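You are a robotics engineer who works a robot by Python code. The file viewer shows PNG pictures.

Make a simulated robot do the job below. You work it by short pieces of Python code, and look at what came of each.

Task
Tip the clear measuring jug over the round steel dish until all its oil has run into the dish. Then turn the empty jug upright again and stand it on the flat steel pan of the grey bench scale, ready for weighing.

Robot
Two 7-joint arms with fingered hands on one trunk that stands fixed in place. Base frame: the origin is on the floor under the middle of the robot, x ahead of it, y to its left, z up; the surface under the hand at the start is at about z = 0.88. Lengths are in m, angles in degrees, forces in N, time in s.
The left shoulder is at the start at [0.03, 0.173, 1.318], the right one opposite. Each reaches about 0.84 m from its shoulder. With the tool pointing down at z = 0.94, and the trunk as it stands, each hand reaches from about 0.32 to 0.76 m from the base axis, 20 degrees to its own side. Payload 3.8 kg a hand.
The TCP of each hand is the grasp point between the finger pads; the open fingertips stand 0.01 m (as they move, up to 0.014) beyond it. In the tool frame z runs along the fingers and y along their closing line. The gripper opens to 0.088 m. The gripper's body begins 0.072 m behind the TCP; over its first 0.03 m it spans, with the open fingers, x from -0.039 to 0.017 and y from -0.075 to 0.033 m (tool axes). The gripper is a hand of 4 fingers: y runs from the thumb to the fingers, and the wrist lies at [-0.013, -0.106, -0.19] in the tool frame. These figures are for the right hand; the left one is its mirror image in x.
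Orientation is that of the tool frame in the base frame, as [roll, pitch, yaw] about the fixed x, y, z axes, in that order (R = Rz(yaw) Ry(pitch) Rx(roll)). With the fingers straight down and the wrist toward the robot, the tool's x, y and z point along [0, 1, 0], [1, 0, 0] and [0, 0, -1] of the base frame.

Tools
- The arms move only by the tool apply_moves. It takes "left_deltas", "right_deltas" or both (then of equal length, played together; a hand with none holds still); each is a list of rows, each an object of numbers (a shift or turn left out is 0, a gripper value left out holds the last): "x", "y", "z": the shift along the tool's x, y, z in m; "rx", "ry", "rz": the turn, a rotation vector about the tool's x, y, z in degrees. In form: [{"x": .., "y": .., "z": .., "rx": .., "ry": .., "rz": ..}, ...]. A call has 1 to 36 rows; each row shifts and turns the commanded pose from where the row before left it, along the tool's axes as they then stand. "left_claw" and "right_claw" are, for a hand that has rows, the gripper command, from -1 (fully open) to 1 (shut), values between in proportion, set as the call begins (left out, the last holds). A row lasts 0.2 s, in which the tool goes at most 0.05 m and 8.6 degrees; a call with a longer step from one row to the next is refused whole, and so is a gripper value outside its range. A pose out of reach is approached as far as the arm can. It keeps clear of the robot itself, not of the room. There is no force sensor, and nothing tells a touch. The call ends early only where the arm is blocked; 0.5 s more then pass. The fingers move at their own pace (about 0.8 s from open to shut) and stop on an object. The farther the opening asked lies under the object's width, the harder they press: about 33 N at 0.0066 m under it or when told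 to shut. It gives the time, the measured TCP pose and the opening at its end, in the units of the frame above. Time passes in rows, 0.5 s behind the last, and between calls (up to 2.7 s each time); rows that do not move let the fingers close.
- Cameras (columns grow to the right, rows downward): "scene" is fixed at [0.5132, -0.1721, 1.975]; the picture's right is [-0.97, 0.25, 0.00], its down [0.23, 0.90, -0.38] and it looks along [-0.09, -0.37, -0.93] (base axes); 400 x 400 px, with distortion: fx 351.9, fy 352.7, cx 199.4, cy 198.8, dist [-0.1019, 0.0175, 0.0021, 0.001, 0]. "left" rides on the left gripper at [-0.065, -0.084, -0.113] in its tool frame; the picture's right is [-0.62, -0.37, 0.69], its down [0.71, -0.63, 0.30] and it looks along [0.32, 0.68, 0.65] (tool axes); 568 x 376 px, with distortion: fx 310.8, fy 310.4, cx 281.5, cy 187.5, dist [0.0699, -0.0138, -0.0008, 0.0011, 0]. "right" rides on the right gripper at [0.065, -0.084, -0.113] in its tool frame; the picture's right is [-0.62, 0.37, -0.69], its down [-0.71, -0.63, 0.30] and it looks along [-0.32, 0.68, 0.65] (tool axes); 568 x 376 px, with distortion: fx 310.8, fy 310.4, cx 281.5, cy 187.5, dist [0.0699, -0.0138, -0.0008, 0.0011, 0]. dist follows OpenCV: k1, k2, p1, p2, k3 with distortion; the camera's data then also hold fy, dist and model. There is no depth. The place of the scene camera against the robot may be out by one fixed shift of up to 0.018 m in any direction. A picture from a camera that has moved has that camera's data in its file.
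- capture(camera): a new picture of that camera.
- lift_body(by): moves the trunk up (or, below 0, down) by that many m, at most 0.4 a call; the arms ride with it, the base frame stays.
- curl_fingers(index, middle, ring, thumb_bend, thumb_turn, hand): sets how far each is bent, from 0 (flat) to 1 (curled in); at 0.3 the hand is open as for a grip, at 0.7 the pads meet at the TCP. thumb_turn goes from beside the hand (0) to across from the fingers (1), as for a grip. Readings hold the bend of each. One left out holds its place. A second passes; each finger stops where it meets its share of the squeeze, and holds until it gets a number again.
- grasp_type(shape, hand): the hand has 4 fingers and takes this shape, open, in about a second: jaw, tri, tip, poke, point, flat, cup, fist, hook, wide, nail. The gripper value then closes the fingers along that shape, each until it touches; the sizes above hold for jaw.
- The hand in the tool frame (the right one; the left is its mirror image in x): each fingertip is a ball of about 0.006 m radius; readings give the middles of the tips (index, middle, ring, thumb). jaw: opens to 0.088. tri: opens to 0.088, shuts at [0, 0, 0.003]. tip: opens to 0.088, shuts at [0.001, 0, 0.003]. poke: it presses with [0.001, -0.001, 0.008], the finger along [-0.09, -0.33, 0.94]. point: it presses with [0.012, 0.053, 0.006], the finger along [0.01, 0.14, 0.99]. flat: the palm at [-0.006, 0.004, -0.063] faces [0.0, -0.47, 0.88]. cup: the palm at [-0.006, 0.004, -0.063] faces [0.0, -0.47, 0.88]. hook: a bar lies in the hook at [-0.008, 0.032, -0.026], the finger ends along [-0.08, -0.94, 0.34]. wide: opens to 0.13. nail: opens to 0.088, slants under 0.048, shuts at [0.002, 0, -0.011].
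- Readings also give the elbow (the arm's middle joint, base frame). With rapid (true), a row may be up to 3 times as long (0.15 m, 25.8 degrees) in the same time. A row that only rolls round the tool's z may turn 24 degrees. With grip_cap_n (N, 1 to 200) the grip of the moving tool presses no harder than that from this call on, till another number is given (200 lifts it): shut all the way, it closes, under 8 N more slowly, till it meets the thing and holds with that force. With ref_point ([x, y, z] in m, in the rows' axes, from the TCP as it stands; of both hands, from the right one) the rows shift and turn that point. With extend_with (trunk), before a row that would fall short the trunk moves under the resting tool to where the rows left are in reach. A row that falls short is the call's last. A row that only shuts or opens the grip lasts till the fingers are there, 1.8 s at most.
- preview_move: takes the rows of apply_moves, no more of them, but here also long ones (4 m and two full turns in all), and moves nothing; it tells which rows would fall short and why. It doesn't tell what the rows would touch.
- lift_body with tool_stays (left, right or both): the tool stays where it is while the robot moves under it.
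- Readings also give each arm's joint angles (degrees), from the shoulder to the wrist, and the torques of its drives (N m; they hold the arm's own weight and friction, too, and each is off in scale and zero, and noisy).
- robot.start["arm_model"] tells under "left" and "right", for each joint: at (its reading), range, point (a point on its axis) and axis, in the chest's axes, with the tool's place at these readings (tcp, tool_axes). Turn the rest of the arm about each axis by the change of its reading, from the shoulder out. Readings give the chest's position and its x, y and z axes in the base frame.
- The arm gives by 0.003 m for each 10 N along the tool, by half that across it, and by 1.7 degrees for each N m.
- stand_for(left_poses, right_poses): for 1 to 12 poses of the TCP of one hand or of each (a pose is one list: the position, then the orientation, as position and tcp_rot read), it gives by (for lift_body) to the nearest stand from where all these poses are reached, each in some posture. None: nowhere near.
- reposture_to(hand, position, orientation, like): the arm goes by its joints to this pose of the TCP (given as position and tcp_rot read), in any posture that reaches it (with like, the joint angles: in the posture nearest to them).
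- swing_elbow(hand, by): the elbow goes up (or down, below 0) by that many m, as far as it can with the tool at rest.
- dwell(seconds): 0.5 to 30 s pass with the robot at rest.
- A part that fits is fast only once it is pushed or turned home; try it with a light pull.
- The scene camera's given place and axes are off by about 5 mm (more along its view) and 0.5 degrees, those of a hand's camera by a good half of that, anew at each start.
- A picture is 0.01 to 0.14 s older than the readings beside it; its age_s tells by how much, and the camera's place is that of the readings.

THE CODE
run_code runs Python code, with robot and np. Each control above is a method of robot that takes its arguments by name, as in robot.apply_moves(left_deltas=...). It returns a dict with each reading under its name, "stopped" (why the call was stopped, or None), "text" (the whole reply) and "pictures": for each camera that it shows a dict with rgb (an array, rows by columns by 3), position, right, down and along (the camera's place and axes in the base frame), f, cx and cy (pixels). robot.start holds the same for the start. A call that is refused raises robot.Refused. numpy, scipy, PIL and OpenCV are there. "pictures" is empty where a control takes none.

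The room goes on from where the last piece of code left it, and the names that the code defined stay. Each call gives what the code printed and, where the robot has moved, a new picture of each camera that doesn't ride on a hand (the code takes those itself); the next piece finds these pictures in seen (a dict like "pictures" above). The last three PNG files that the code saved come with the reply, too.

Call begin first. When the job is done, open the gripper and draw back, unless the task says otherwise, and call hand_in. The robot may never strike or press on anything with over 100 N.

Request:
begin()

```text
The code runs in /workdir/runs/start0.
t: 0.0
left_position: [0.4617, -0.0173, 1.2288]
left_tcp_rot: [180.0, 0.0, 90.0]
left_gripper_width: 0.0877
left_shape: jaw
left_bend: [0.3, 0.3, 0.3, 0.3, 0.97]
left_fingertips: [[-0.0054, 0.0489, 0.0016], [0.0086, 0.0493, 0.0029], [0.0226, 0.0499, -0.0005], [-0.0004, -0.05, 0.0017]]
left_joint angles: [-79.1, 48.9, -62.7, 117.2, 32.4, 12.6, -0.6]
left_joint torques: [-2.41, -11.89, -4.45, -4.11, -0.02, -0.74, 0.08]
left_elbow: [0.1082, 0.0129, 1.5879]
right_position: [0.3331, -0.4234, 1.276]
right_tcp_rot: [179.9, 0.0, 90.0]
right_gripper_width: 0.0873
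right_shape: jaw
right_bend: [0.3, 0.3, 0.3, 0.3, 0.97]
right_fingertips: [[0.0051, 0.0492, 0.0021], [-0.0093, 0.0495, 0.0029], [-0.023, 0.0499, 0.0002], [-0.0001, -0.05, 0.0019]]
right_joint angles: [43.9, -7.4, -0.8, 122.6, -151.3, -28.2, 107.5]
right_joint torques: [-1.38, -7.34, 1.39, -4.42, 0.22, 0.18, 0.11]
right_elbow: [0.0226, -0.2796, 1.6248]
trunk travel left (down, up): [-0.325, 0.265]
chest position: [0.0002, -0.0005, 1.3182]
chest axes: [[1.0, -0.0002, -0.0002], [0.0002, 1.0, 0.0001], [0.0002, -0.0001, 1.0]]
at 0 s; pictures: scene
```

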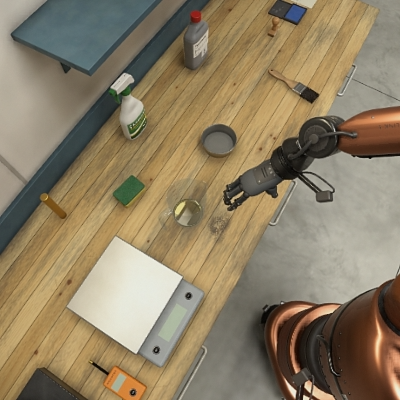

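```python
from PIL import Image
import cv2
print(robot.start.keys())
print(robot.start['arm_model'])
p=robot.start['pictures']['scene']
print({k:v for k,v in p.items() if k!='rgb'})
Image.fromarray(p['rgb']).resize((1200,1200),Image.LANCZOS).save('scene.png')
for c in ['left','right']:
    r=robot.capture(camera=c)
    q=r['pictures'][c]
    print({k:v for k,v in q.items() if k!='rgb'})
    Image.fromarray(q['rgb']).resize((1136,752),Image.LANCZOS).save(c+'.png')
```

```text
dict_keys(['stopped', 'text', 't', 'left_position', 'left_tcp_rot', 'left_gripper_width', 'left_shape', 'left_bend', 'left_fingertips', 'left_joint angles', 'left_joint torques', 'left_elbow', 'right_position', 'right_tcp_rot', 'right_gripper_width', 'right_shape', 'right_bend', 'right_fingertips', 'right_joint angles', 'right_joint torques', 'right_elbow', 'trunk travel left (down, up)', 'chest position', 'chest axes', 'pictures', 'arm_model'])
{'left': {'at': [-79.09, 48.89, -62.68, 117.2, 32.38, 12.6, -0.62], 'range': [[-129.0, 129.0], [-84.0, 118.0], [-147.0, 147.0], [2.0, 147.0], [-164.0, 164.0], [-115.0, 115.0], [-172.0, 172.0]], 'point': [[0.0298, 0.1194, -0.1483], [0.0298, 0.1736, 0.0002], [0.0435, 0.1282, 0.0845], [0.1087, 0.0138, 0.2712], [0.2008, -0.0047, 0.2325], [0.3549, -0.0042, 0.1014], [0.3971, -0.0043, 0.0455]], 'axis': [[-0.0002, 0.343, 0.9393], [0.9819, 0.1778, -0.0648], [-0.1425, 0.4694, -0.8714], [0.3399, 0.8501, 0.4023], [-0.7617, -0.0021, 0.648], [-0.0083, 0.9999, -0.0066], [-0.602, 0.0003, 0.7985]], 'slides': [False, False, False, False, False, False, False], 'tcp': [0.4609, -0.0169, -0.0884], 'tool_axes': [[0.0003, 1.0, -0.0001], [1.0, -0.0003, 0.0003], [0.0003, -0.0001, -1.0]]}, 'right': {'at': [43.92, -7.38, -0.8, 122.58, -151.28, -28.24, 107.45], 'range': [[-129.0, 129.0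], [-84.0, 118.0], [-147.0, 147.0], [2.0, 147.0], [-164.0, 164.0], [-115.0, 115.0], [-172.0, 172.0]], 'point': [[0.0298, -0.1191, -0.1483], [0.0298, -0.1733, 0.0003], [0.0208, -0.198, 0.0934], [0.0249, -0.2807, 0.3063], [0.0969, -0.3447, 0.274], [0.2271, -0.4361, 0.1489], [0.2693, -0.4362, 0.093]], 'axis': [[0.0002, 0.3428, -0.9394], [0.6936, 0.6767, 0.247], [-0.0927, -0.2563, 0.9622], [0.7036, 0.6669, 0.2454], [0.6436, -0.4516, -0.618], [-0.7618, -0.3, -0.5742], [0.602, -0.0003, -0.7985]], 'slides': [False, False, False, False, False, False, False], 'tcp': [0.3331, -0.4236, -0.0409], 'tool_axes': [[0.0001, 1.0, -0.0003], [1.0, -0.0001, 0.0002], [0.0002, -0.0003, -1.0]]}}
{'position': array([ 0.5132, -0.1721,  1.975 ]), 'right': array([-0.9683,  0.2499,  0.    ]), 'down': array([ 0.2312,  0.8958, -0.3797]), 'along': array([-0.0949, -0.3676, -0.9251]), 'f': 351.9, 'cx': 199.4, 'cy': 198.8, 'fy': 352.7, 'dist': array([-0.1019,  0.0175,  0.0021,  0.001 ,  0.    ]), 'model': 'radial', 'age_s': 0.103}
{'position': array([ 0.3787, -0.0821,  1.3443]), 'right': array([-0.3687, -0.6193, -0.6932]), 'down': array([-0.6304,  0.7146, -0.3031]), 'along': array([ 0.683 ,  0.3253, -0.654 ]), 'f': 310.8, 'cx': 281.5, 'cy': 187.5, 'fy': 310.4, 'dist': array([ 0.0699, -0.0138, -0.0008,  0.0011,  0.    ]), 'model': 'radial', 'age_s': 0.043}
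{'position': array([ 0.2512, -0.3583,  1.3898]), 'right': array([ 0.367 , -0.6201,  0.6933]), 'down': array([-0.6306, -0.7138, -0.3046]), 'along': array([ 0.6838, -0.3255, -0.6531]), 'f': 310.8, 'cx': 281.5, 'cy': 187.5, 'fy': 310.4, 'dist': array([ 0.0699, -0.0138, -0.0008,  0.0011,  0.    ]), 'model': 'radial', 'age_s': 0.019}
at 0 s; pictures: scene.png, left.png, right.png
```

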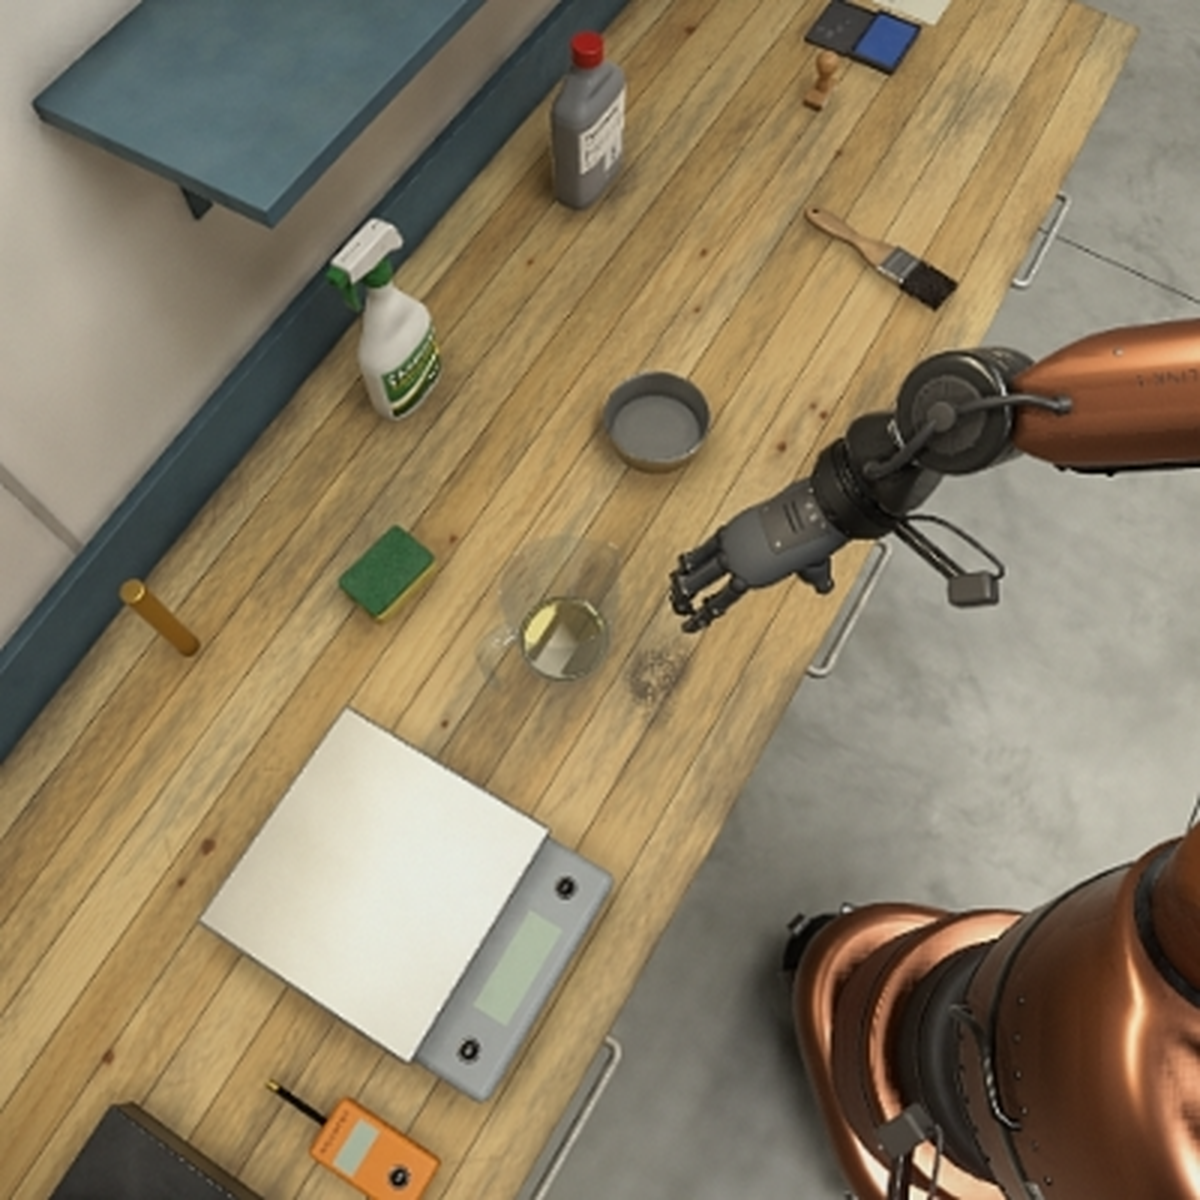

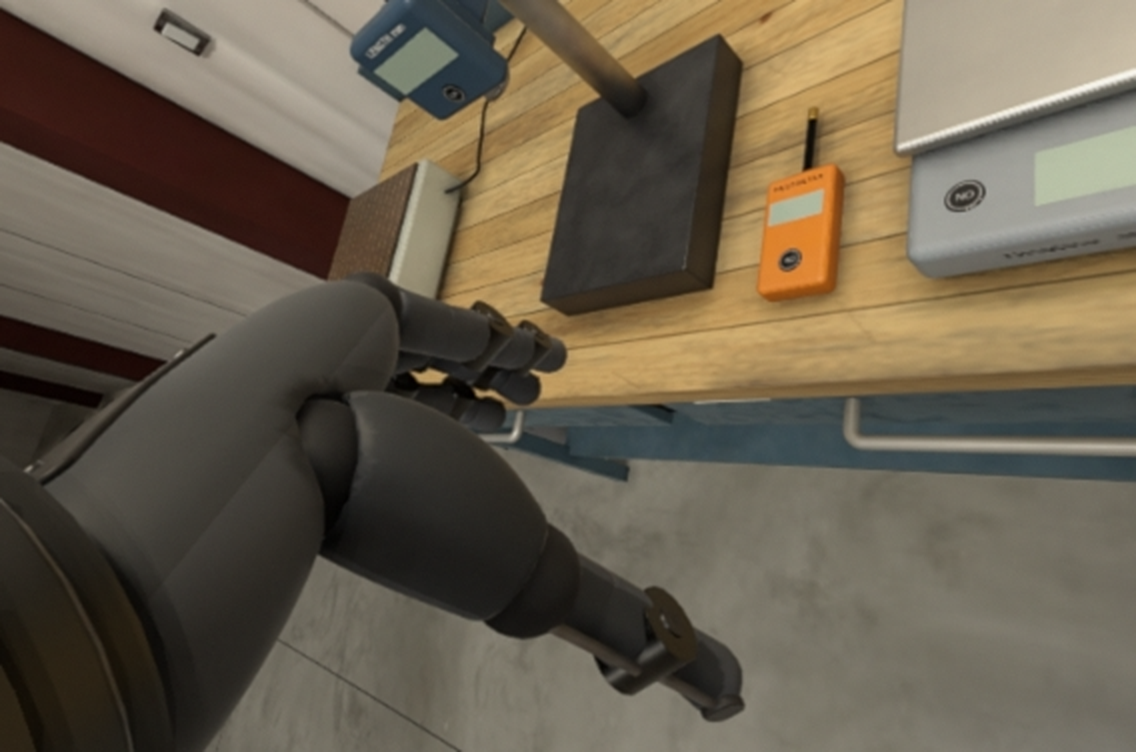

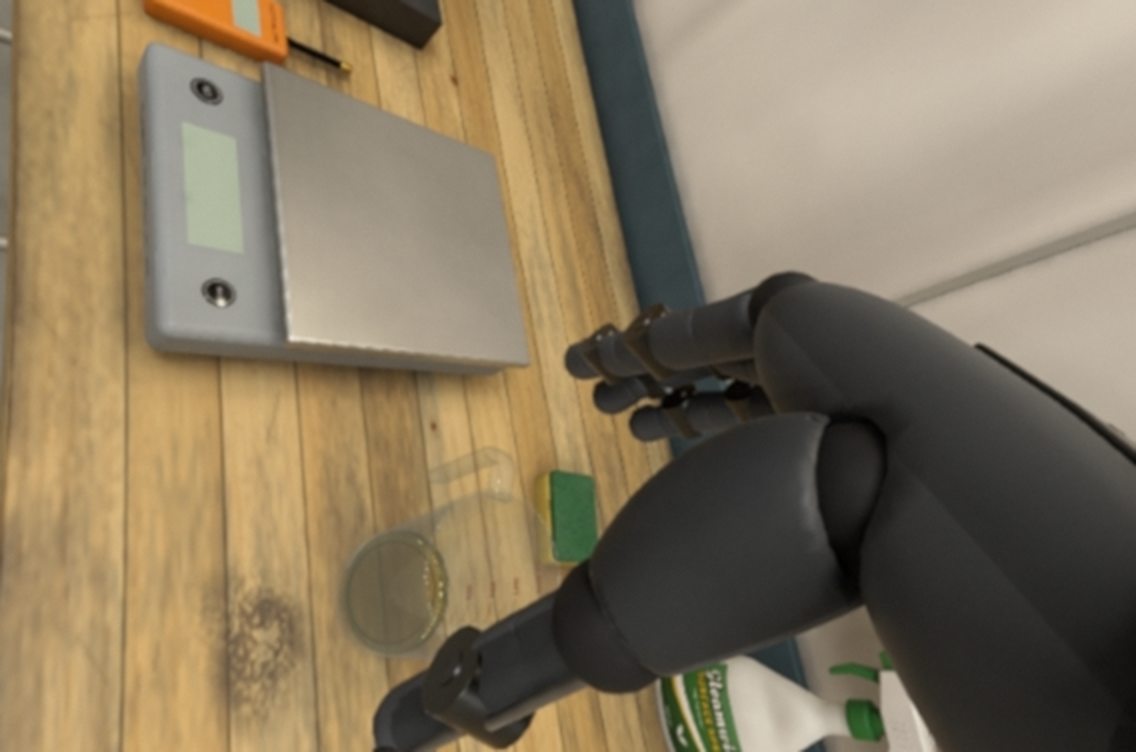

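```python
from scipy.spatial.transform import Rotation as Rot
def K_of(p): return np.array([[p['f'],0,p['cx']],[0,p.get('fy',p['f']),p['cy']],[0,0,1]])
def ray(p,u,v):
    n=cv2.undistortPoints(np.array([[[u,v]]],float),K_of(p),np.array(p['dist']))[0,0]
    d=p['right']*n[0]+p['down']*n[1]+p['along']
    return np.array(p['position']),d/np.linalg.norm(d)
def onz(p,u,v,z):
    o,d=ray(p,u,v); return o+d*(z-o[2])/d[2]
def proj(p,X):
    X=np.atleast_2d(np.array(X,float))-p['position']
    C=np.stack([X@p['right'],X@p['down'],X@p['along']],1)
    uv,_=cv2.projectPoints(C,np.zeros(3),np.zeros(3),K_of(p),np.array(p['dist']))
    return uv[:,0]
def tri(obs):
    A=np.zeros((3,3));b=np.zeros(3)
    for p,u,v in obs:
        o,d=ray(p,u,v);M=np.eye(3)-np.outer(d,d);A+=M;b+=M@o
    X=np.linalg.solve(A,b)
    return X,[np.round(proj(p,X)[0]-[u,v],1) for p,u,v in obs]
def crop(p,box,s,name,enh=1):
    a=p['rgb'][box[1]:box[3],box[0]:box[2]].astype(float)
    if enh!=1:
        m=a.mean((0,1));a=np.clip((a-m)*enh+m,0,255)
    Image.fromarray(a.astype(np.uint8)).resize((int((box[2]-box[0])*s),int((box[3]-box[1])*s)),Image.BICUBIC).save(name)
np.set_printoptions(precision=4,suppress=True)
S0=robot.start['pictures']['scene']
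R0=robot.capture(camera='right')['pictures']['right']
L0=robot.capture(camera='left')['pictures']['left']
f=lambda u,v,s:((u+.5)/s-.5,(v+.5)/s-.5)
for n,(u,v,z) in dict(jug=(563,640,.885),dish=(657,420,.92),dishb=(655,428,.885),sponge=(387,570,.9),s1=(350,708,.93),s2=(549,830,.93),s3=(411,1061,.93),s4=(201,919,.93),edge1=(1040,230,.88),edge2=(560,1120,.88),spray=(405,395,.88),stain=(655,675,.88)).items():
    print(n,onz(S0,*f(u,v,3),z))
for a,b in [((350,708),(527,365)),((549,830),(288,342)),((411,1061),(264,63)),((201,919),(494,155)),((565,887),(218,292)),((469,1050),(206,90)),((655,675),(262,640)),((563,640),(395,592)),((207,846),(455,80)),((445,722),(434,426))]:
    print(tri([(S0,*f(*a,3)),(R0,*f(*b,2))]))
crop(S0,(145,165,225,245),12,'a.png',2)
crop(R0,(150,200,310,376),6,'b.png',2)
```

```text
jug [ 0.4525 -0.5663  0.885 ]
dish [ 0.2841 -0.7904  0.92  ]
dishb [ 0.2819 -0.8007  0.885 ]
sponge [ 0.6244 -0.6907  0.9   ]
s1 [ 0.686  -0.5326  0.93  ]
s2 [ 0.5157 -0.3605  0.93  ]
s3 [ 0.6899 -0.1841  0.93  ]
s4 [ 0.865  -0.3583  0.93  ]
edge1 [-0.3125 -0.9795  0.88  ]
edge2 [ 0.5709 -0.0984  0.88  ]
spray [ 0.5648 -0.9266  0.88  ]
stain [ 0.3648 -0.5038  0.88  ]
(array([ 0.6832, -0.5317,  0.9465]), [array([-0.2, -1.5]), array([-1.7, -1.4])])
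(array([ 0.5166, -0.3624,  0.9389]), [array([-0.6, -1.1]), array([-2.4, -1.1])])
(array([ 0.6887, -0.187 ,  0.9456]), [array([-0.8, -1. ]), array([-2.2, -1.3])])
(array([ 0.8589, -0.3585,  0.9508]), [array([-0.5, -1.3]), array([-1.5, -1.1])])
(array([ 0.5146, -0.306 ,  0.9269]), [array([-0.5, -0.7]), array([-2. , -0.8])])
(array([ 0.637 , -0.1833,  0.9288]), [array([-0.7, -0.8]), array([-2. , -1.1])])
(array([ 0.3647, -0.5067,  0.8797]), [array([-0.2, -0.8]), array([-1.6, -1. ])])
(array([ 0.4513, -0.574 ,  0.8764]), [array([-0.1, -1.3]), array([-1.9, -1.7])])
(array([ 0.7858, -0.3431,  1.0532]), [array([11.9, 18.3]), array([29. , 14.8])])
(array([ 0.5974, -0.5134,  0.8774]), [array([-0.2, -1. ]), array([-1.4, -1. ])])
at 0 s; pictures: a.png, b.png
```

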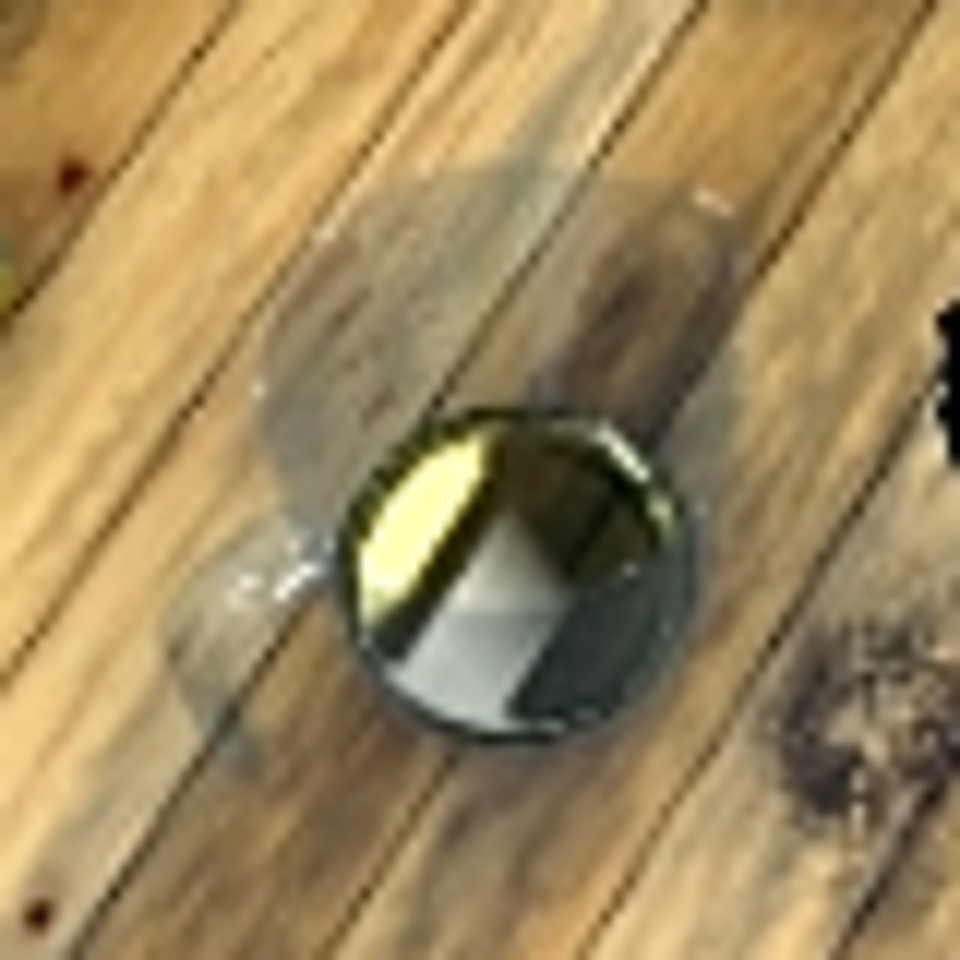

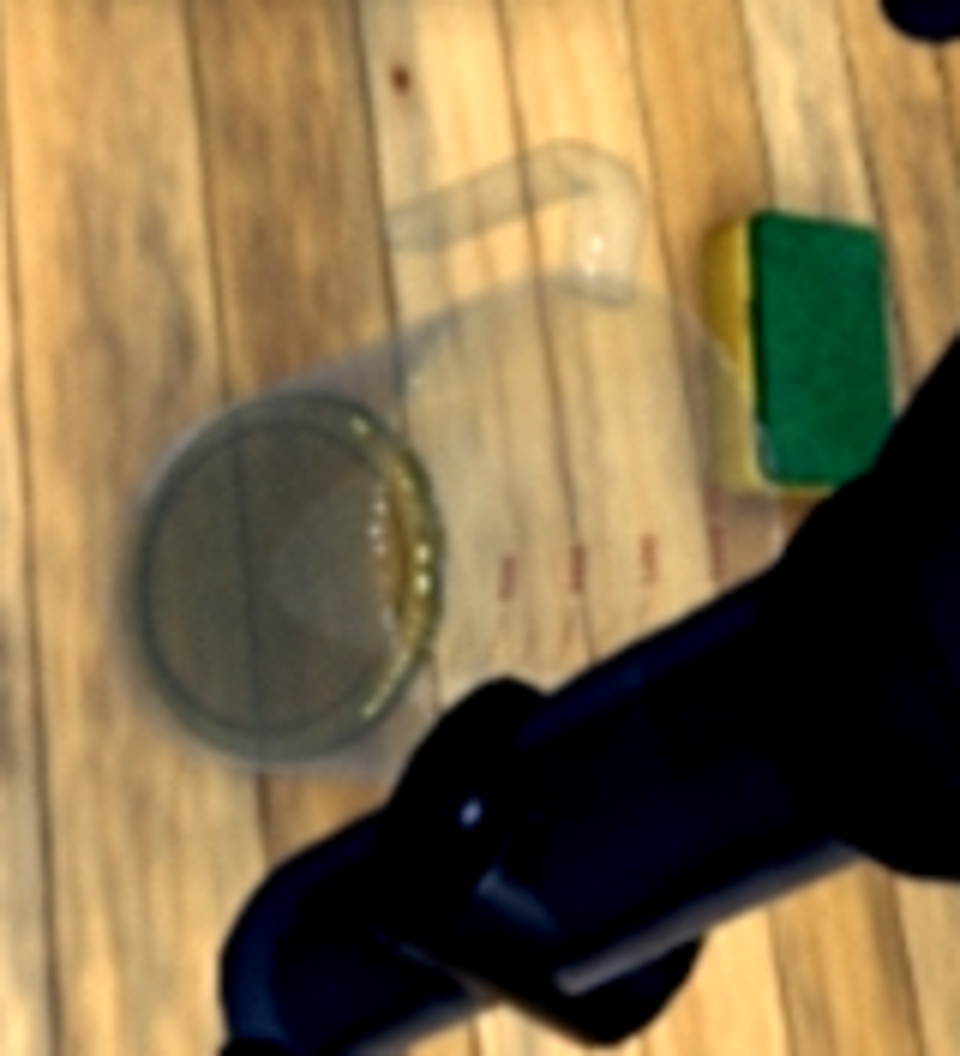

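```python
ST=robot.start
def Rm(rpy): return Rot.from_euler('xyz',rpy,degrees=True).as_matrix()
def rpy(R): return Rot.from_matrix(R).as_euler('xyz',degrees=True)
def pose(h='right'): return np.array(ST[h+'_position']),Rm(ST[h+'_tcp_rot'])
def upd(r):
    global ST
    ST=r; return r
def rows_from(path,p0,R0_):
    rows=[]
    for p,R in path:
        d=R0_.T@(p-p0); w=Rot.from_matrix(R0_.T@R).as_rotvec(degrees=True)
        rows.append(dict(x=float(d[0]),y=float(d[1]),z=float(d[2]),rx=float(w[0]),ry=float(w[1]),rz=float(w[2])))
        p0,R0_=p,R
    return rows
def interp(p0,Ra,p1,Rb,ds=0.03,da=6,ease=False):
    w=Rot.from_matrix(Ra.T@Rb).as_rotvec()
    n=max(1,int(np.ceil(max(np.linalg.norm(p1-p0)/ds,np.degrees(np.linalg.norm(w))/da)*(1.5 if ease else 1))))
    ts=np.arange(1,n+1)/n
    if ease: ts=ts*ts*(3-2*ts)
    return [(p0+(p1-p0)*t,Ra@Rot.from_rotvec(w*t).as_matrix()) for t in ts]
def show(h='right'):
    print('t',ST['t'],'stop',ST['stopped'],'pos',ST[h+'_position'],'rot',ST[h+'_tcp_rot'],'w',ST[h+'_gripper_width'],'\n q',ST[h+'_joint angles'],'tq',ST[h+'_joint torques'],'elbow',ST[h+'_elbow'],'chest',ST['chest position'])
def run_path(path,h='right',start=None,**kw):
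    p0,Ra=start if start is not None else pose(h)
    rows=rows_from(path,p0,Ra)
    for i in range(0,len(rows),36):
        r=upd(robot.apply_moves(**{h+'_deltas':rows[i:i+36]},**kw))
        if r['stopped']: print('STOPPED',r['stopped']);break
    return r
def goto(p,R=None,h='right',ds=0.03,da=6,ease=False,**kw):
    p0,Ra=pose(h)
    if R is None:R=Ra
    r=run_path(interp(p0,Ra,np.array(p,float),R,ds,da,ease),h,**kw); show(h); return r
def prev(p,R=None,h='right'):
    p0,Ra=pose(h)
    if R is None:R=Ra
    rows=rows_from(interp(p0,Ra,np.array(p,float),R,0.05,8),p0,Ra)
    print(robot.preview_move(**{h+'_deltas':rows})['text'])
def cap(c='right',name=None,s=2):
    q=robot.capture(camera=c)['pictures'][c]
    if name: Image.fromarray(q['rgb']).resize((q['rgb'].shape[1]*s,q['rgb'].shape[0]*s),Image.BICUBIC).save(name)
    return q
prev([0.25,-0.58,1.22])
goto([0.25,-0.58,1.22])
R1=cap('right','a.png')
print(ST['text'])
```

```text
every row is in reach
right fingertips at the last pose, as now bent (base frame): [[0.299, -0.575, 1.219], [0.3, -0.589, 1.218], [0.3, -0.603, 1.221], [0.2, -0.58, 1.22]]
t 2.0 stop None pos [0.2489, -0.5793, 1.2214] rot [179.9, 0.0, 90.0] w 0.0873 
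 q [56.4, 10.3, -18.4, 102.5, -132.6, -48.2, 72.9] tq [-1.65, -11.55, 0.53, -3.81, 0.29, 0.0, 0.2] elbow [0.0692, -0.3582, 1.5786] chest [0.0002, -0.0002, 1.3182]
t: 2.0
left_position: [0.4619, -0.0172, 1.2285]
left_tcp_rot: [180.0, 0.0, 90.0]
left_gripper_width: 0.0877
left_shape: jaw
left_bend: [0.3, 0.3, 0.3, 0.3, 0.97]
left_fingertips: [[-0.0054, 0.0489, 0.0016], [0.0086, 0.0493, 0.0029], [0.0226, 0.0499, -0.0005], [-0.0004, -0.05, 0.0017]]
left_joint angles: [-79.0, 48.9, -62.6, 117.1, 32.4, 12.6, -0.6]
left_joint torques: [-2.4, -11.37, -4.36, -4.19, -0.01, -0.73, 0.07]
left_elbow: [0.1105, 0.0152, 1.5911]
right_position: [0.2489, -0.5793, 1.2214]
right_tcp_rot: [179.9, 0.0, 90.0]
right_gripper_width: 0.0873
right_shape: jaw
right_bend: [0.3, 0.3, 0.3, 0.3, 0.97]
right_fingertips: [[0.0051, 0.0492, 0.0021], [-0.0093, 0.0495, 0.0029], [-0.023, 0.0499, 0.0002], [-0.0001, -0.05, 0.0019]]
right_joint angles: [56.4, 10.3, -18.4, 102.5, -132.6, -48.2, 72.9]
right_joint torques: [-1.65, -11.55, 0.53, -3.81, 0.29, 0.0, 0.2]
right_elbow: [0.0692, -0.3582, 1.5786]
right joints allow a turn about the tool's z of: [40.0, -280.0]
trunk travel left (down, up): [-0.325, 0.265]
chest position: [0.0002, -0.0002, 1.3182]
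chest axes: [[1.0, 0.0, -0.0002], [0.0, 1.0, -0.0001], [0.0002, 0.0001, 1.0]]
at 2 s; pictures: scene, a.png
```

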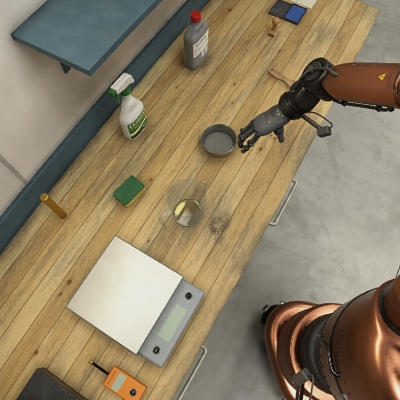

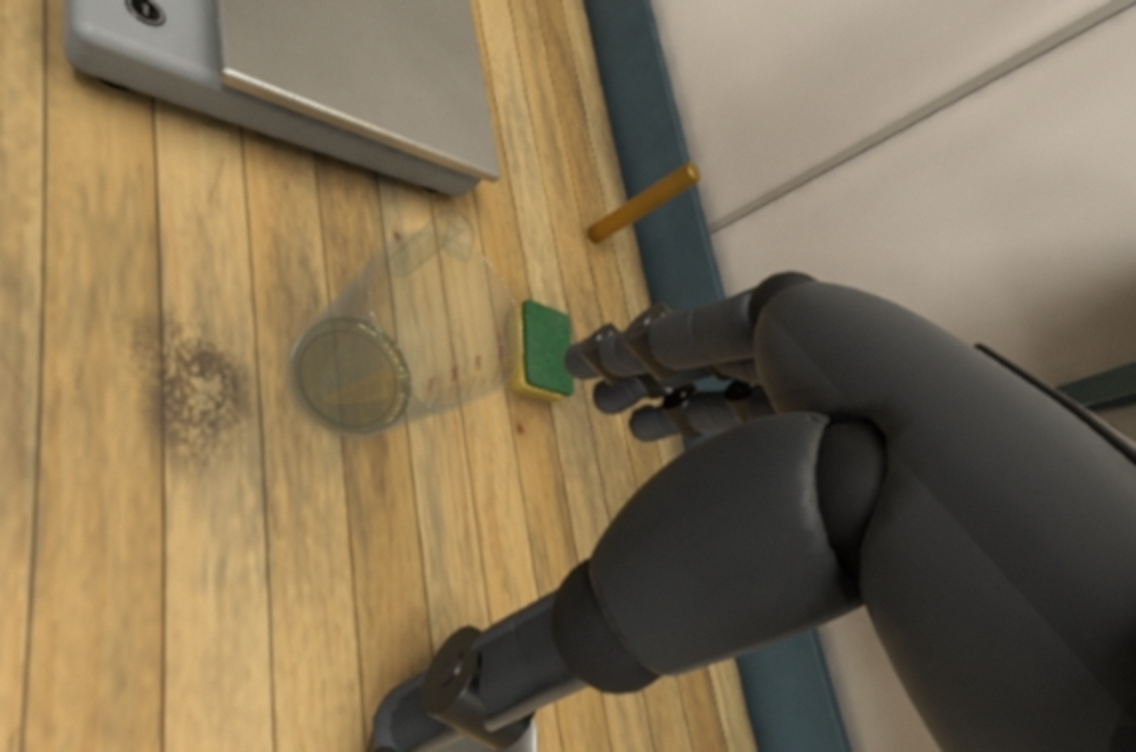

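```python
crop(R1,(130,90,290,230),7,'a.png',2.2)
p,R=pose()
Rn=Rot.from_euler('z',-50,degrees=True).as_matrix()@R
prev([0.30,-0.58,1.2],Rn)
goto([0.30,-0.58,1.2],Rn)
R2=cap('right','b.png')
```

```text
every row is in reach
right fingertips at the last pose, as now bent (base frame): [[0.336, -0.616, 1.197], [0.326, -0.625, 1.196], [0.316, -0.634, 1.199], [0.269, -0.543, 1.198]]
t 4.7 stop None pos [0.3025, -0.581, 1.1992] rot [179.9, 0.1, 39.9] w 0.0873 
 q [20.6, 10.0, -39.4, 115.3, -143.1, -3.9, 133.3] tq [-1.69, -7.95, 0.3, -4.01, 0.04, 0.37, 0.08] elbow [0.1005, -0.3256, 1.5946] chest [0.0003, -0.0004, 1.3182]
at 5 s; pictures: scene, a.png, b.png
```

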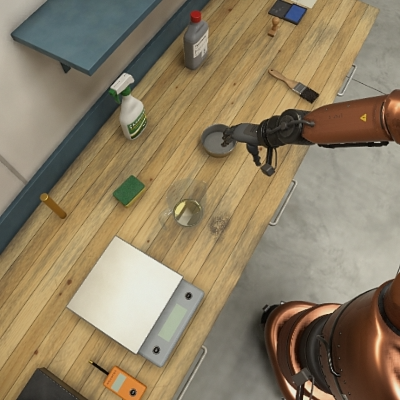

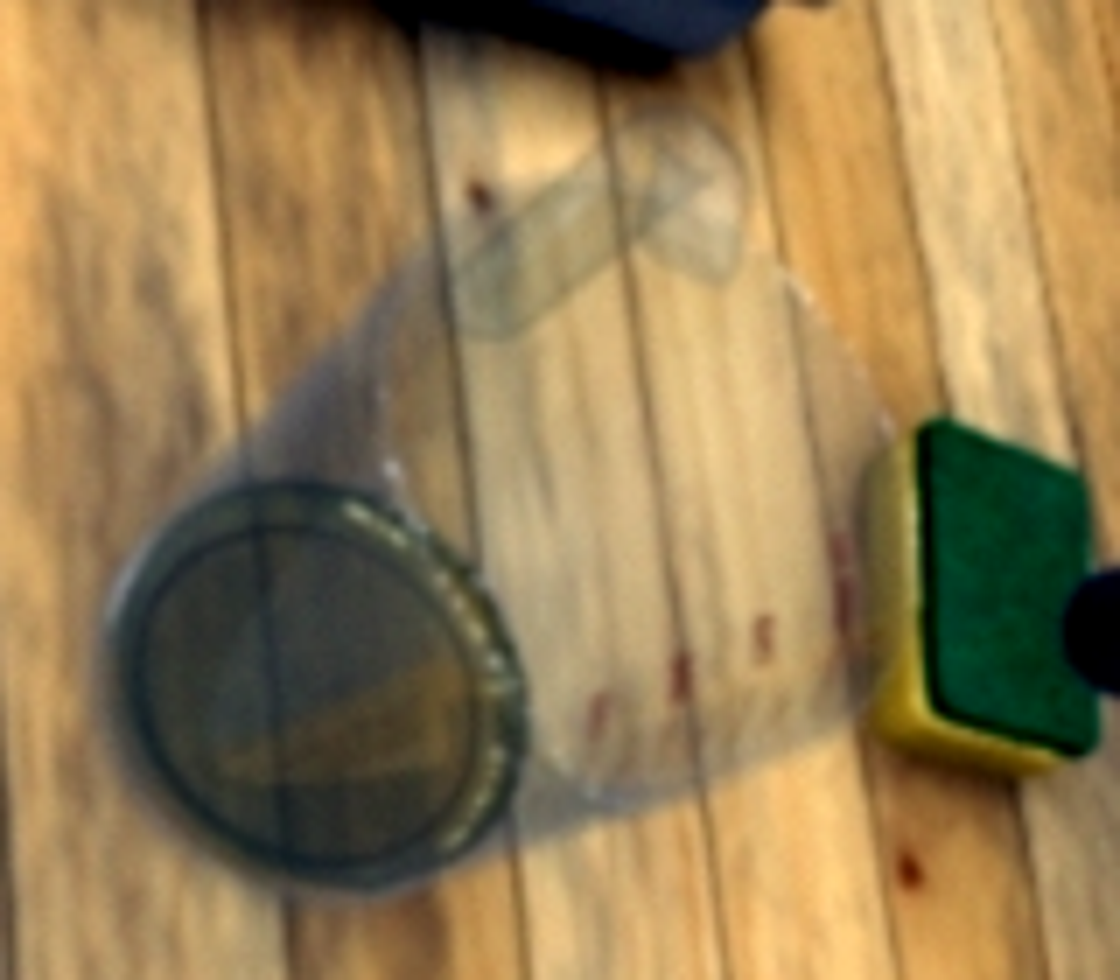

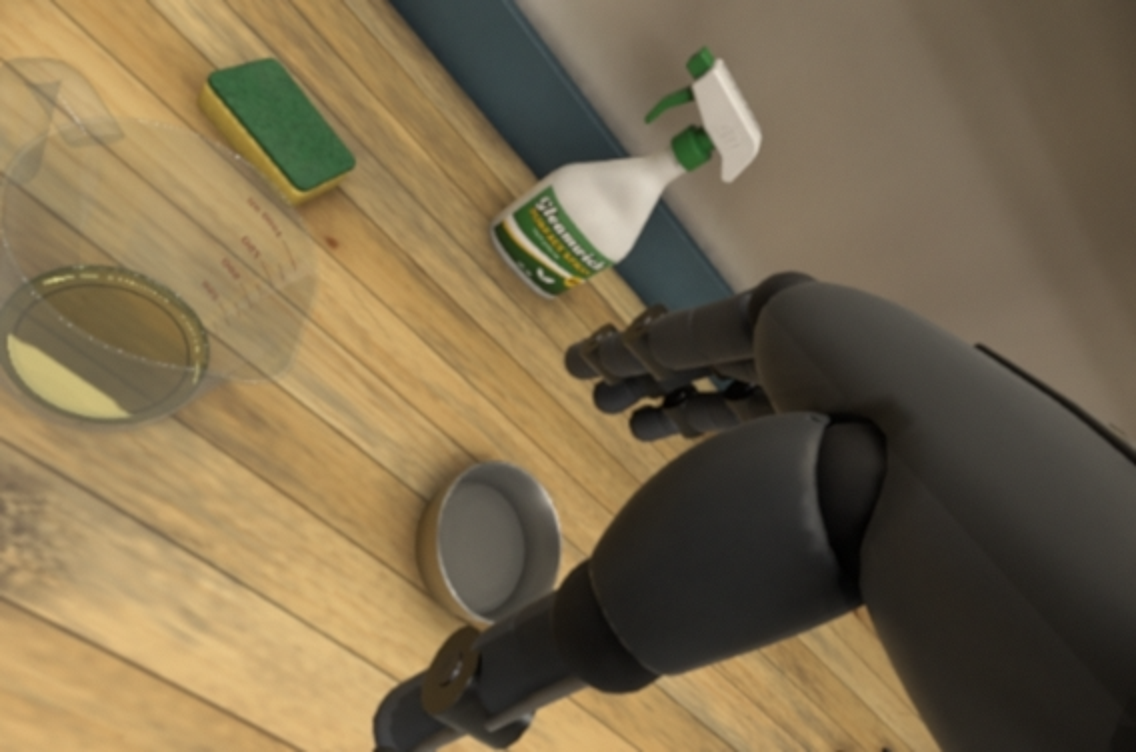

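```python
crop(R2,(0,20,180,220),6,'a.png',2.2)
crop(R2,(195,220,295,320),10,'b.png',1.2)
crop(S0,(194,116,244,166),20,'c.png',1.2)
```

```text
at 5 s; pictures: a.png, b.png, c.png
```

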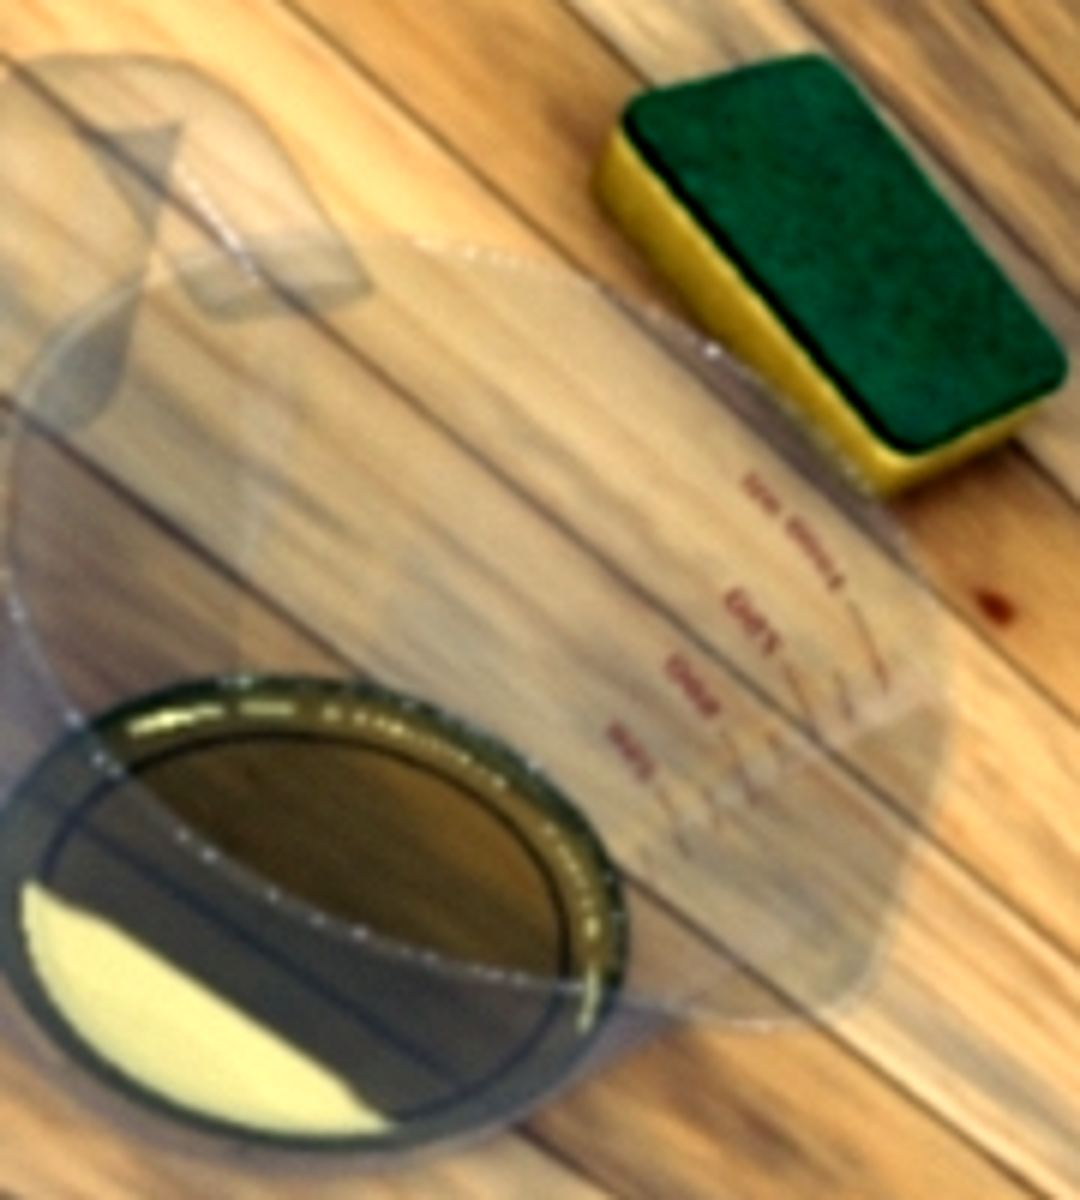

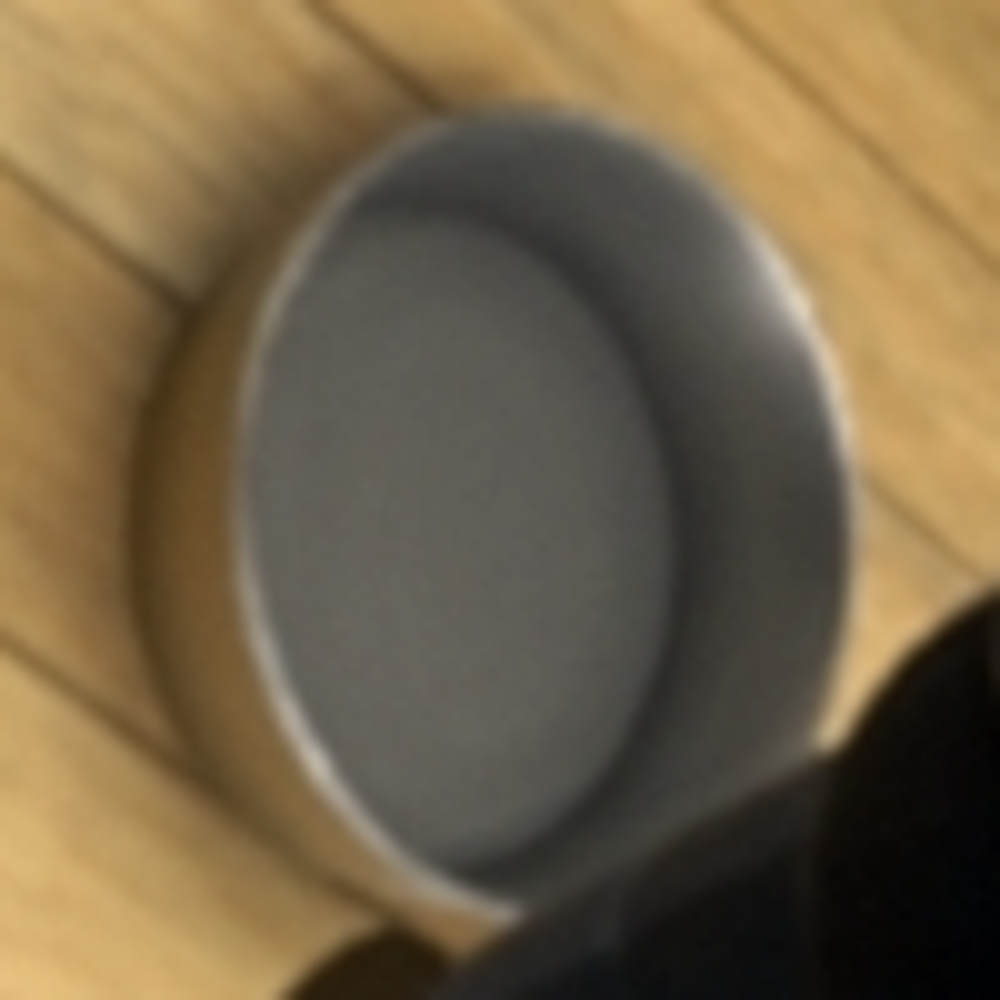

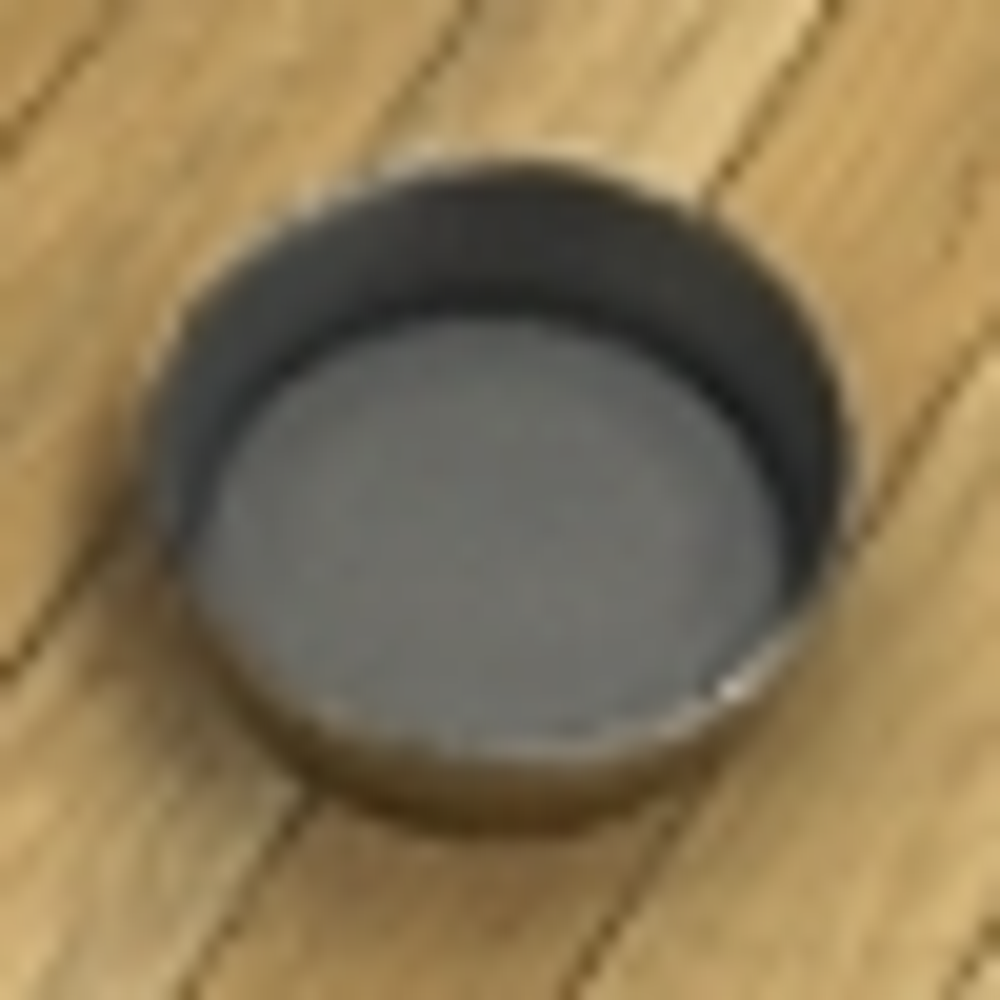

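```python
from scipy.optimize import least_squares
def uc(pts,x0,y0,s): return [((u+.5)/s-.5+x0,(v+.5)/s-.5+y0) for u,v in pts]
def fitcircle(obs,x0,fixz=None):
    def res(x):
        out=[]
        z=x[2] if fixz is None else fixz
        for p,pts,w in obs:
            for u,v in pts:
                X=onz(p,u,v,z)
                out.append(w*(np.hypot(X[0]-x[0],X[1]-x[1])-x[3])/np.linalg.norm(X-p['position'])*p['f'])
        return out
    s=least_squares(res,x0); return s.x,np.round(s.fun,1)
rimR2=uc([(430,243),(520,260),(712,350),(850,470),(920,560),(560,988),(440,960),(360,932),(275,893),(208,852),(100,762),(15,610),(5,500),(30,385),(100,305),(200,255)],0,20,6)
rimR1=uc([(790,282),(885,425),(392,468),(385,400),(400,300),(440,228),(425,540),(480,620)],130,90,7)
rimS=uc([(258,390),(322,238),(400,185),(480,160),(270,470),(742,400),(720,500)],145,165,12)
rimR0=uc([(560,275),(640,285),(700,335),(412,378),(450,318)],150,200,6)
print('rim',fitcircle([(R2,rimR2,1),(R1,rimR1,1),(R0,rimR0,1)],[.45,-.57,1.02,.055]))
print('rim+S',fitcircle([(R2,rimR2,1),(R1,rimR1,1),(R0,rimR0,1),(S0,rimS,1)],[.45,-.57,1.02,.055]))
oilR2=uc([(240,675),(100,720),(400,695),(540,775),(625,900),(615,1000)],0,20,6)
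oilR1=uc([(300,480),(200,510),(420,530),(500,620),(527,720),(490,820)],130,90,7)
oilR0=uc([(300,390),(380,430),(440,540),(420,660),(230,405)],150,200,6)
print('oil',fitcircle([(R2,oilR2,1),(R1,oilR1,1),(R0,oilR0,1)],[.45,-.57,.9,.045]))
botR2=uc([(10,1010),(120,1110),(320,1170),(450,1150)],0,20,6)
botR1=uc([(103,640),(120,760),(200,850),(330,900)],130,90,7)
botR0=uc([(122,600),(150,690),(220,760),(150,470)],150,200,6)
print('bot',fitcircle([(R2,botR2,1),(R1,botR1,1),(R0,botR0,1)],[.45,-.57,.88,.045]))
dR2=uc([(530,108),(650,140),(770,265),(845,440),(850,580),(440,890),(320,770),(245,580),(250,380),(320,220),(430,125)],195,220,10)
dS=uc([(500,155),(700,210),(830,360),(858,480),(735,688),(540,757),(400,740),(220,630),(142,450),(190,300),(320,195)],194,116,20)
print('dish',fitcircle([(R2,dR2,1),(S0,dS,1)],[.28,-.79,.92,.055]))
dbR2=uc([(125,530),(150,380),(200,300),(170,730),(250,830),(330,885)],195,220,10)
print('dishbot',fitcircle([(R2,dbR2,1)],[.28,-.79,.88,.055],0.878))
print('spout',tri([(R2,*uc([(858,1000)],0,20,6)[0]),(R1,*uc([(590,797)],130,90,7)[0]),(S0,*uc([(725,205)],145,165,12)[0])]))
print('handle root',tri([(R2,*uc([(295,305)],0,20,6)[0]),(R1,*uc([(700,268)],130,90,7)[0]),(R0,*uc([(605,298)],150,200,6)[0])]))
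print('handle end',tri([(R1,*uc([(478,310)],130,90,7)[0]),(R0,*uc([(390,228)],150,200,6)[0]),(S0,*uc([(245,765)],145,165,12)[0])]))
print('knot',tri([(R2,*uc([(995,605)],0,20,6)[0]),(R1,*uc([(910,872)],130,90,7)[0]),(S0,*uc([(72,175)],145,165,12)[0])]))
print('knot',tri([(R2,*uc([(995,605)],0,20,6)[0]),(R1,*uc([(910,872)],130,90,7)[0])]))
print('knot2',tri([(R0,*uc([(401,77)],150,200,6)[0]),(R1,*uc([(480,196)],130,90,7)[0])]))
print('scale c1',tri([(R0,*f(527,365,2)),(R1,*f(498,176,2))]))
print('scale c2',tri([(R0,*f(288,342,2)),(R1,*f(224,69,2))]))
```

```text
rim (array([ 0.4487, -0.5712,  1.0257,  0.059 ]), array([ 0.6,  0.8,  0.1, -0.3,  0.9,  0.2, -0.6, -0.6, -0.2,  0.2,  1.1,
        0.8,  0.3,  0.9,  1.1,  1.1, -1.4, -0.8,  0.8, -0.1, -0.9, -0.9,
        0.2, -0.1, -1.9, -0.5, -0.7, -1.4, -0.6]))
rim+S (array([ 0.449 , -0.5711,  1.0253,  0.059 ]), array([ 0.6,  0.9,  0.2, -0.1,  1.2,  0.4, -0.5, -0.5, -0.1,  0.2,  1. ,
        0.6,  0.1,  0.8,  1. ,  1. , -1.3, -0.6,  0.8, -0.2, -1. , -0.9,
        0.2, -0.1, -2.1, -0.6, -0.6, -1.6, -0.8,  0.5, -0.8, -1.3, -1.2,
        1.4, -0.1,  1.5]))
oil (array([ 0.4507, -0.5733,  0.8878,  0.0485]), array([ 1.1,  0.8,  0.4, -0.5,  0. , -0.5,  0.3, -0.2, -1. , -0.6,  0. ,
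       -0.2, -0.3, -1.1,  0.6,  1.2, -0.2]))
bot (array([ 0.4501, -0.5738,  0.8827,  0.0504]), array([ 0.8,  0.3,  0.3, -0.6,  0.5,  1.3,  0.6,  0.2, -1.6, -1.6,  0. ,
       -0.6]))
dish (array([ 0.2813, -0.7974,  0.9233,  0.0609]), array([-0.2,  0.1, -0.4,  0.5,  0.2,  0.4, -0.2, -0.3, -0.6, -0.6, -0.1,
       -0.6, -0.6, -0.5,  0.2,  0.7,  1. ,  0.9,  0.9,  0.9,  0.4, -0.4]))
dishbot (array([ 0.2799, -0.8028,  0.8788,  0.0561]), array([-0. ,  0.3, -0.2,  0. , -0.3,  0.2]))
spout (array([ 0.3859, -0.6025,  1.0214]), [array([-4.2,  2.8]), array([ 2.2, -0.2]), array([-0.3, -0.5])])
handle root (array([ 0.4998, -0.5503,  1.015 ]), [array([4.8, 0.4]), array([-0.5, -1.3]), array([-1.3, -0.2])])
handle end (array([ 0.5356, -0.5299,  0.9106]), [array([-2.2, -0.7]), array([-0.3, -0.8]), array([-0.6, -1.4])])
knot (array([ 0.5465, -0.7272,  0.8739]), [array([-0.6,  0.8]), array([-0.8, -1. ]), array([-0.3, -0.9])])
knot (array([ 0.553 , -0.7334,  0.8656]), [array([ 0.1, -0.1]), array([-0.1, -0. ])])
knot2 (array([ 0.5951, -0.5144,  0.8798]), [array([-0.7,  0.2]), array([ 0.7, -0.1])])
scale c1 (array([ 0.6764, -0.5332,  0.9541]), [array([-0.2,  0.1]), array([ 0.2, -0.1])])
scale c2 (array([ 0.5064, -0.3652,  0.9571]), [array([-0.6,  0.1]), array([ 0.7, -0. ])])
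at 5 s; pictures: none, as the robot has not moved
```

```python
AM=robot.start['arm_model']['right']
q_at=np.array(AM['at']);PT=np.array(AM['point']);AX=np.array(AM['axis']);AX/=np.linalg.norm(AX,axis=1)[:,None]
RNG=np.array(AM['range']);T0=np.array(AM['tcp']);TA=np.array(AM['tool_axes']).T
def fk(q,cz=1.3182,full=False):
    R=np.eye(3);t=np.array([0,0,cz]);pts=[];axs=[]
    for i in range(7):
        pts.append(R@PT[i]+t);axs.append(R@AX[i])
        Ri=Rot.from_rotvec(AX[i]*np.radians(q[i]-q_at[i])).as_matrix()
        t=t+R@(PT[i]-Ri@PT[i]);R=R@Ri
    if full: return R@T0+t,R@TA,np.array(pts),np.array(axs)
    return R@T0+t,R@TA
print(fk(ST['right_joint angles'])[0],rpy(fk(ST['right_joint angles'])[1]),ST['right_position'],ST['right_tcp_rot'])
def ik(p,R,q0,cz=1.3182,it=60,center=0.0):
    q=np.array(q0,float)
    for k in range(it):
        pp,RR,pts,axs=fk(q,cz,True)
        e=np.r_[p-pp,0.3*Rot.from_matrix(R@RR.T).as_rotvec()]
        if np.linalg.norm(e)<2e-4 and (center==0 or k>20):break
        J=np.vstack([np.cross(axs,pp-pts).T,0.3*axs.T])
        Ji=J.T@np.linalg.inv(J@J.T+1e-4*np.eye(6))
        dq=Ji@e
        if center and k<=20:
            m=(q-RNG.mean(1))/(np.ptp(RNG,axis=1)/2)
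            dq+=(np.eye(7)-Ji@J)@(-center*m**5)
        dq=np.degrees(dq);dq*=min(1,20/np.abs(dq).max())
        q=np.clip(q+dq,RNG[:,0]+1,RNG[:,1]-1)
    return q,np.linalg.norm(e)
def side(az,pitch):
    a=np.radians(az);t=np.radians(pitch)
    z=np.array([np.cos(a)*np.cos(t),np.sin(a)*np.cos(t),-np.sin(t)])
    y=np.array([np.sin(a),-np.cos(a),0]);x=np.cross(y,z)
    return np.stack([x,y,z],1)
JC=np.array([0.4495,-0.572,0.88]);DC=np.array([0.281,-0.799,0.923])
rng=np.random.default_rng(0)
Rg=side(-30,12);pg=JC+[0,0,0.06]
print(Rg)
sols=[]
for i in range(60):
    q,e=ik(pg,Rg,rng.uniform(RNG[:,0],RNG[:,1]),center=0.3)
    if e<1e-3 and not any(np.abs(q-s).max()<15 for s in sols): sols.append(q)
for q in sols: print(np.round(q),'elbow',fk(q,full=True)[2][3],'wrist',fk(q,full=True)[2][5])
```

```text
[ 0.3008 -0.5806  1.1997] [179.8907   0.0905  40.0763] [0.3025, -0.581, 1.1992] [179.9, 0.1, 39.9]
[[ 0.1801 -0.5     0.8471]
 [-0.104  -0.866  -0.4891]
 [ 0.9781  0.     -0.2079]]
[  24.   87.  -31.   82. -137.   70.  -90.] elbow [ 0.3178 -0.3085  1.2557] wrist [ 0.3393 -0.3861  0.967 ]
[  1. 117. -75.  82.  73. -35. 117.] elbow [ 0.3121 -0.1579  1.1596] wrist [ 0.3395 -0.3861  0.9673]
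[  79.   95.   47.   82.  162.   84. -150.] elbow [ 0.119  -0.443   1.1619] wrist [ 0.3394 -0.3861  0.967 ]
[ 45.  81.  -2.  82.  23. -83.  70.] elbow [ 0.2594 -0.3937  1.2559] wrist [ 0.3394 -0.3861  0.9672]
[ 76.  93.  44.  82. -15. -85.  33.] elbow [ 0.1292 -0.4454  1.1725] wrist [ 0.3393 -0.3862  0.9672]
[  36.   82.  -14.   82. -148.   78. -101.] elbow [ 0.2883 -0.3606  1.2612] wrist [ 0.3393 -0.3861  0.967 ]
[   1.  117.  -75.   82. -107.   35.  -63.] elbow [ 0.3121 -0.158   1.1595] wrist [ 0.3394 -0.3862  0.9671]
[ 16.  93. -43.  82.  52. -62.  98.] elbow [ 0.3311 -0.265   1.2413] wrist [ 0.3395 -0.3861  0.9672]
[  11.   98.  -52.   82. -122.   55.  -77.] elbow [ 0.3345 -0.2317  1.2238] wrist [ 0.3394 -0.3861  0.967 ]
at 5 s; pictures: none, as the robot has not moved
```

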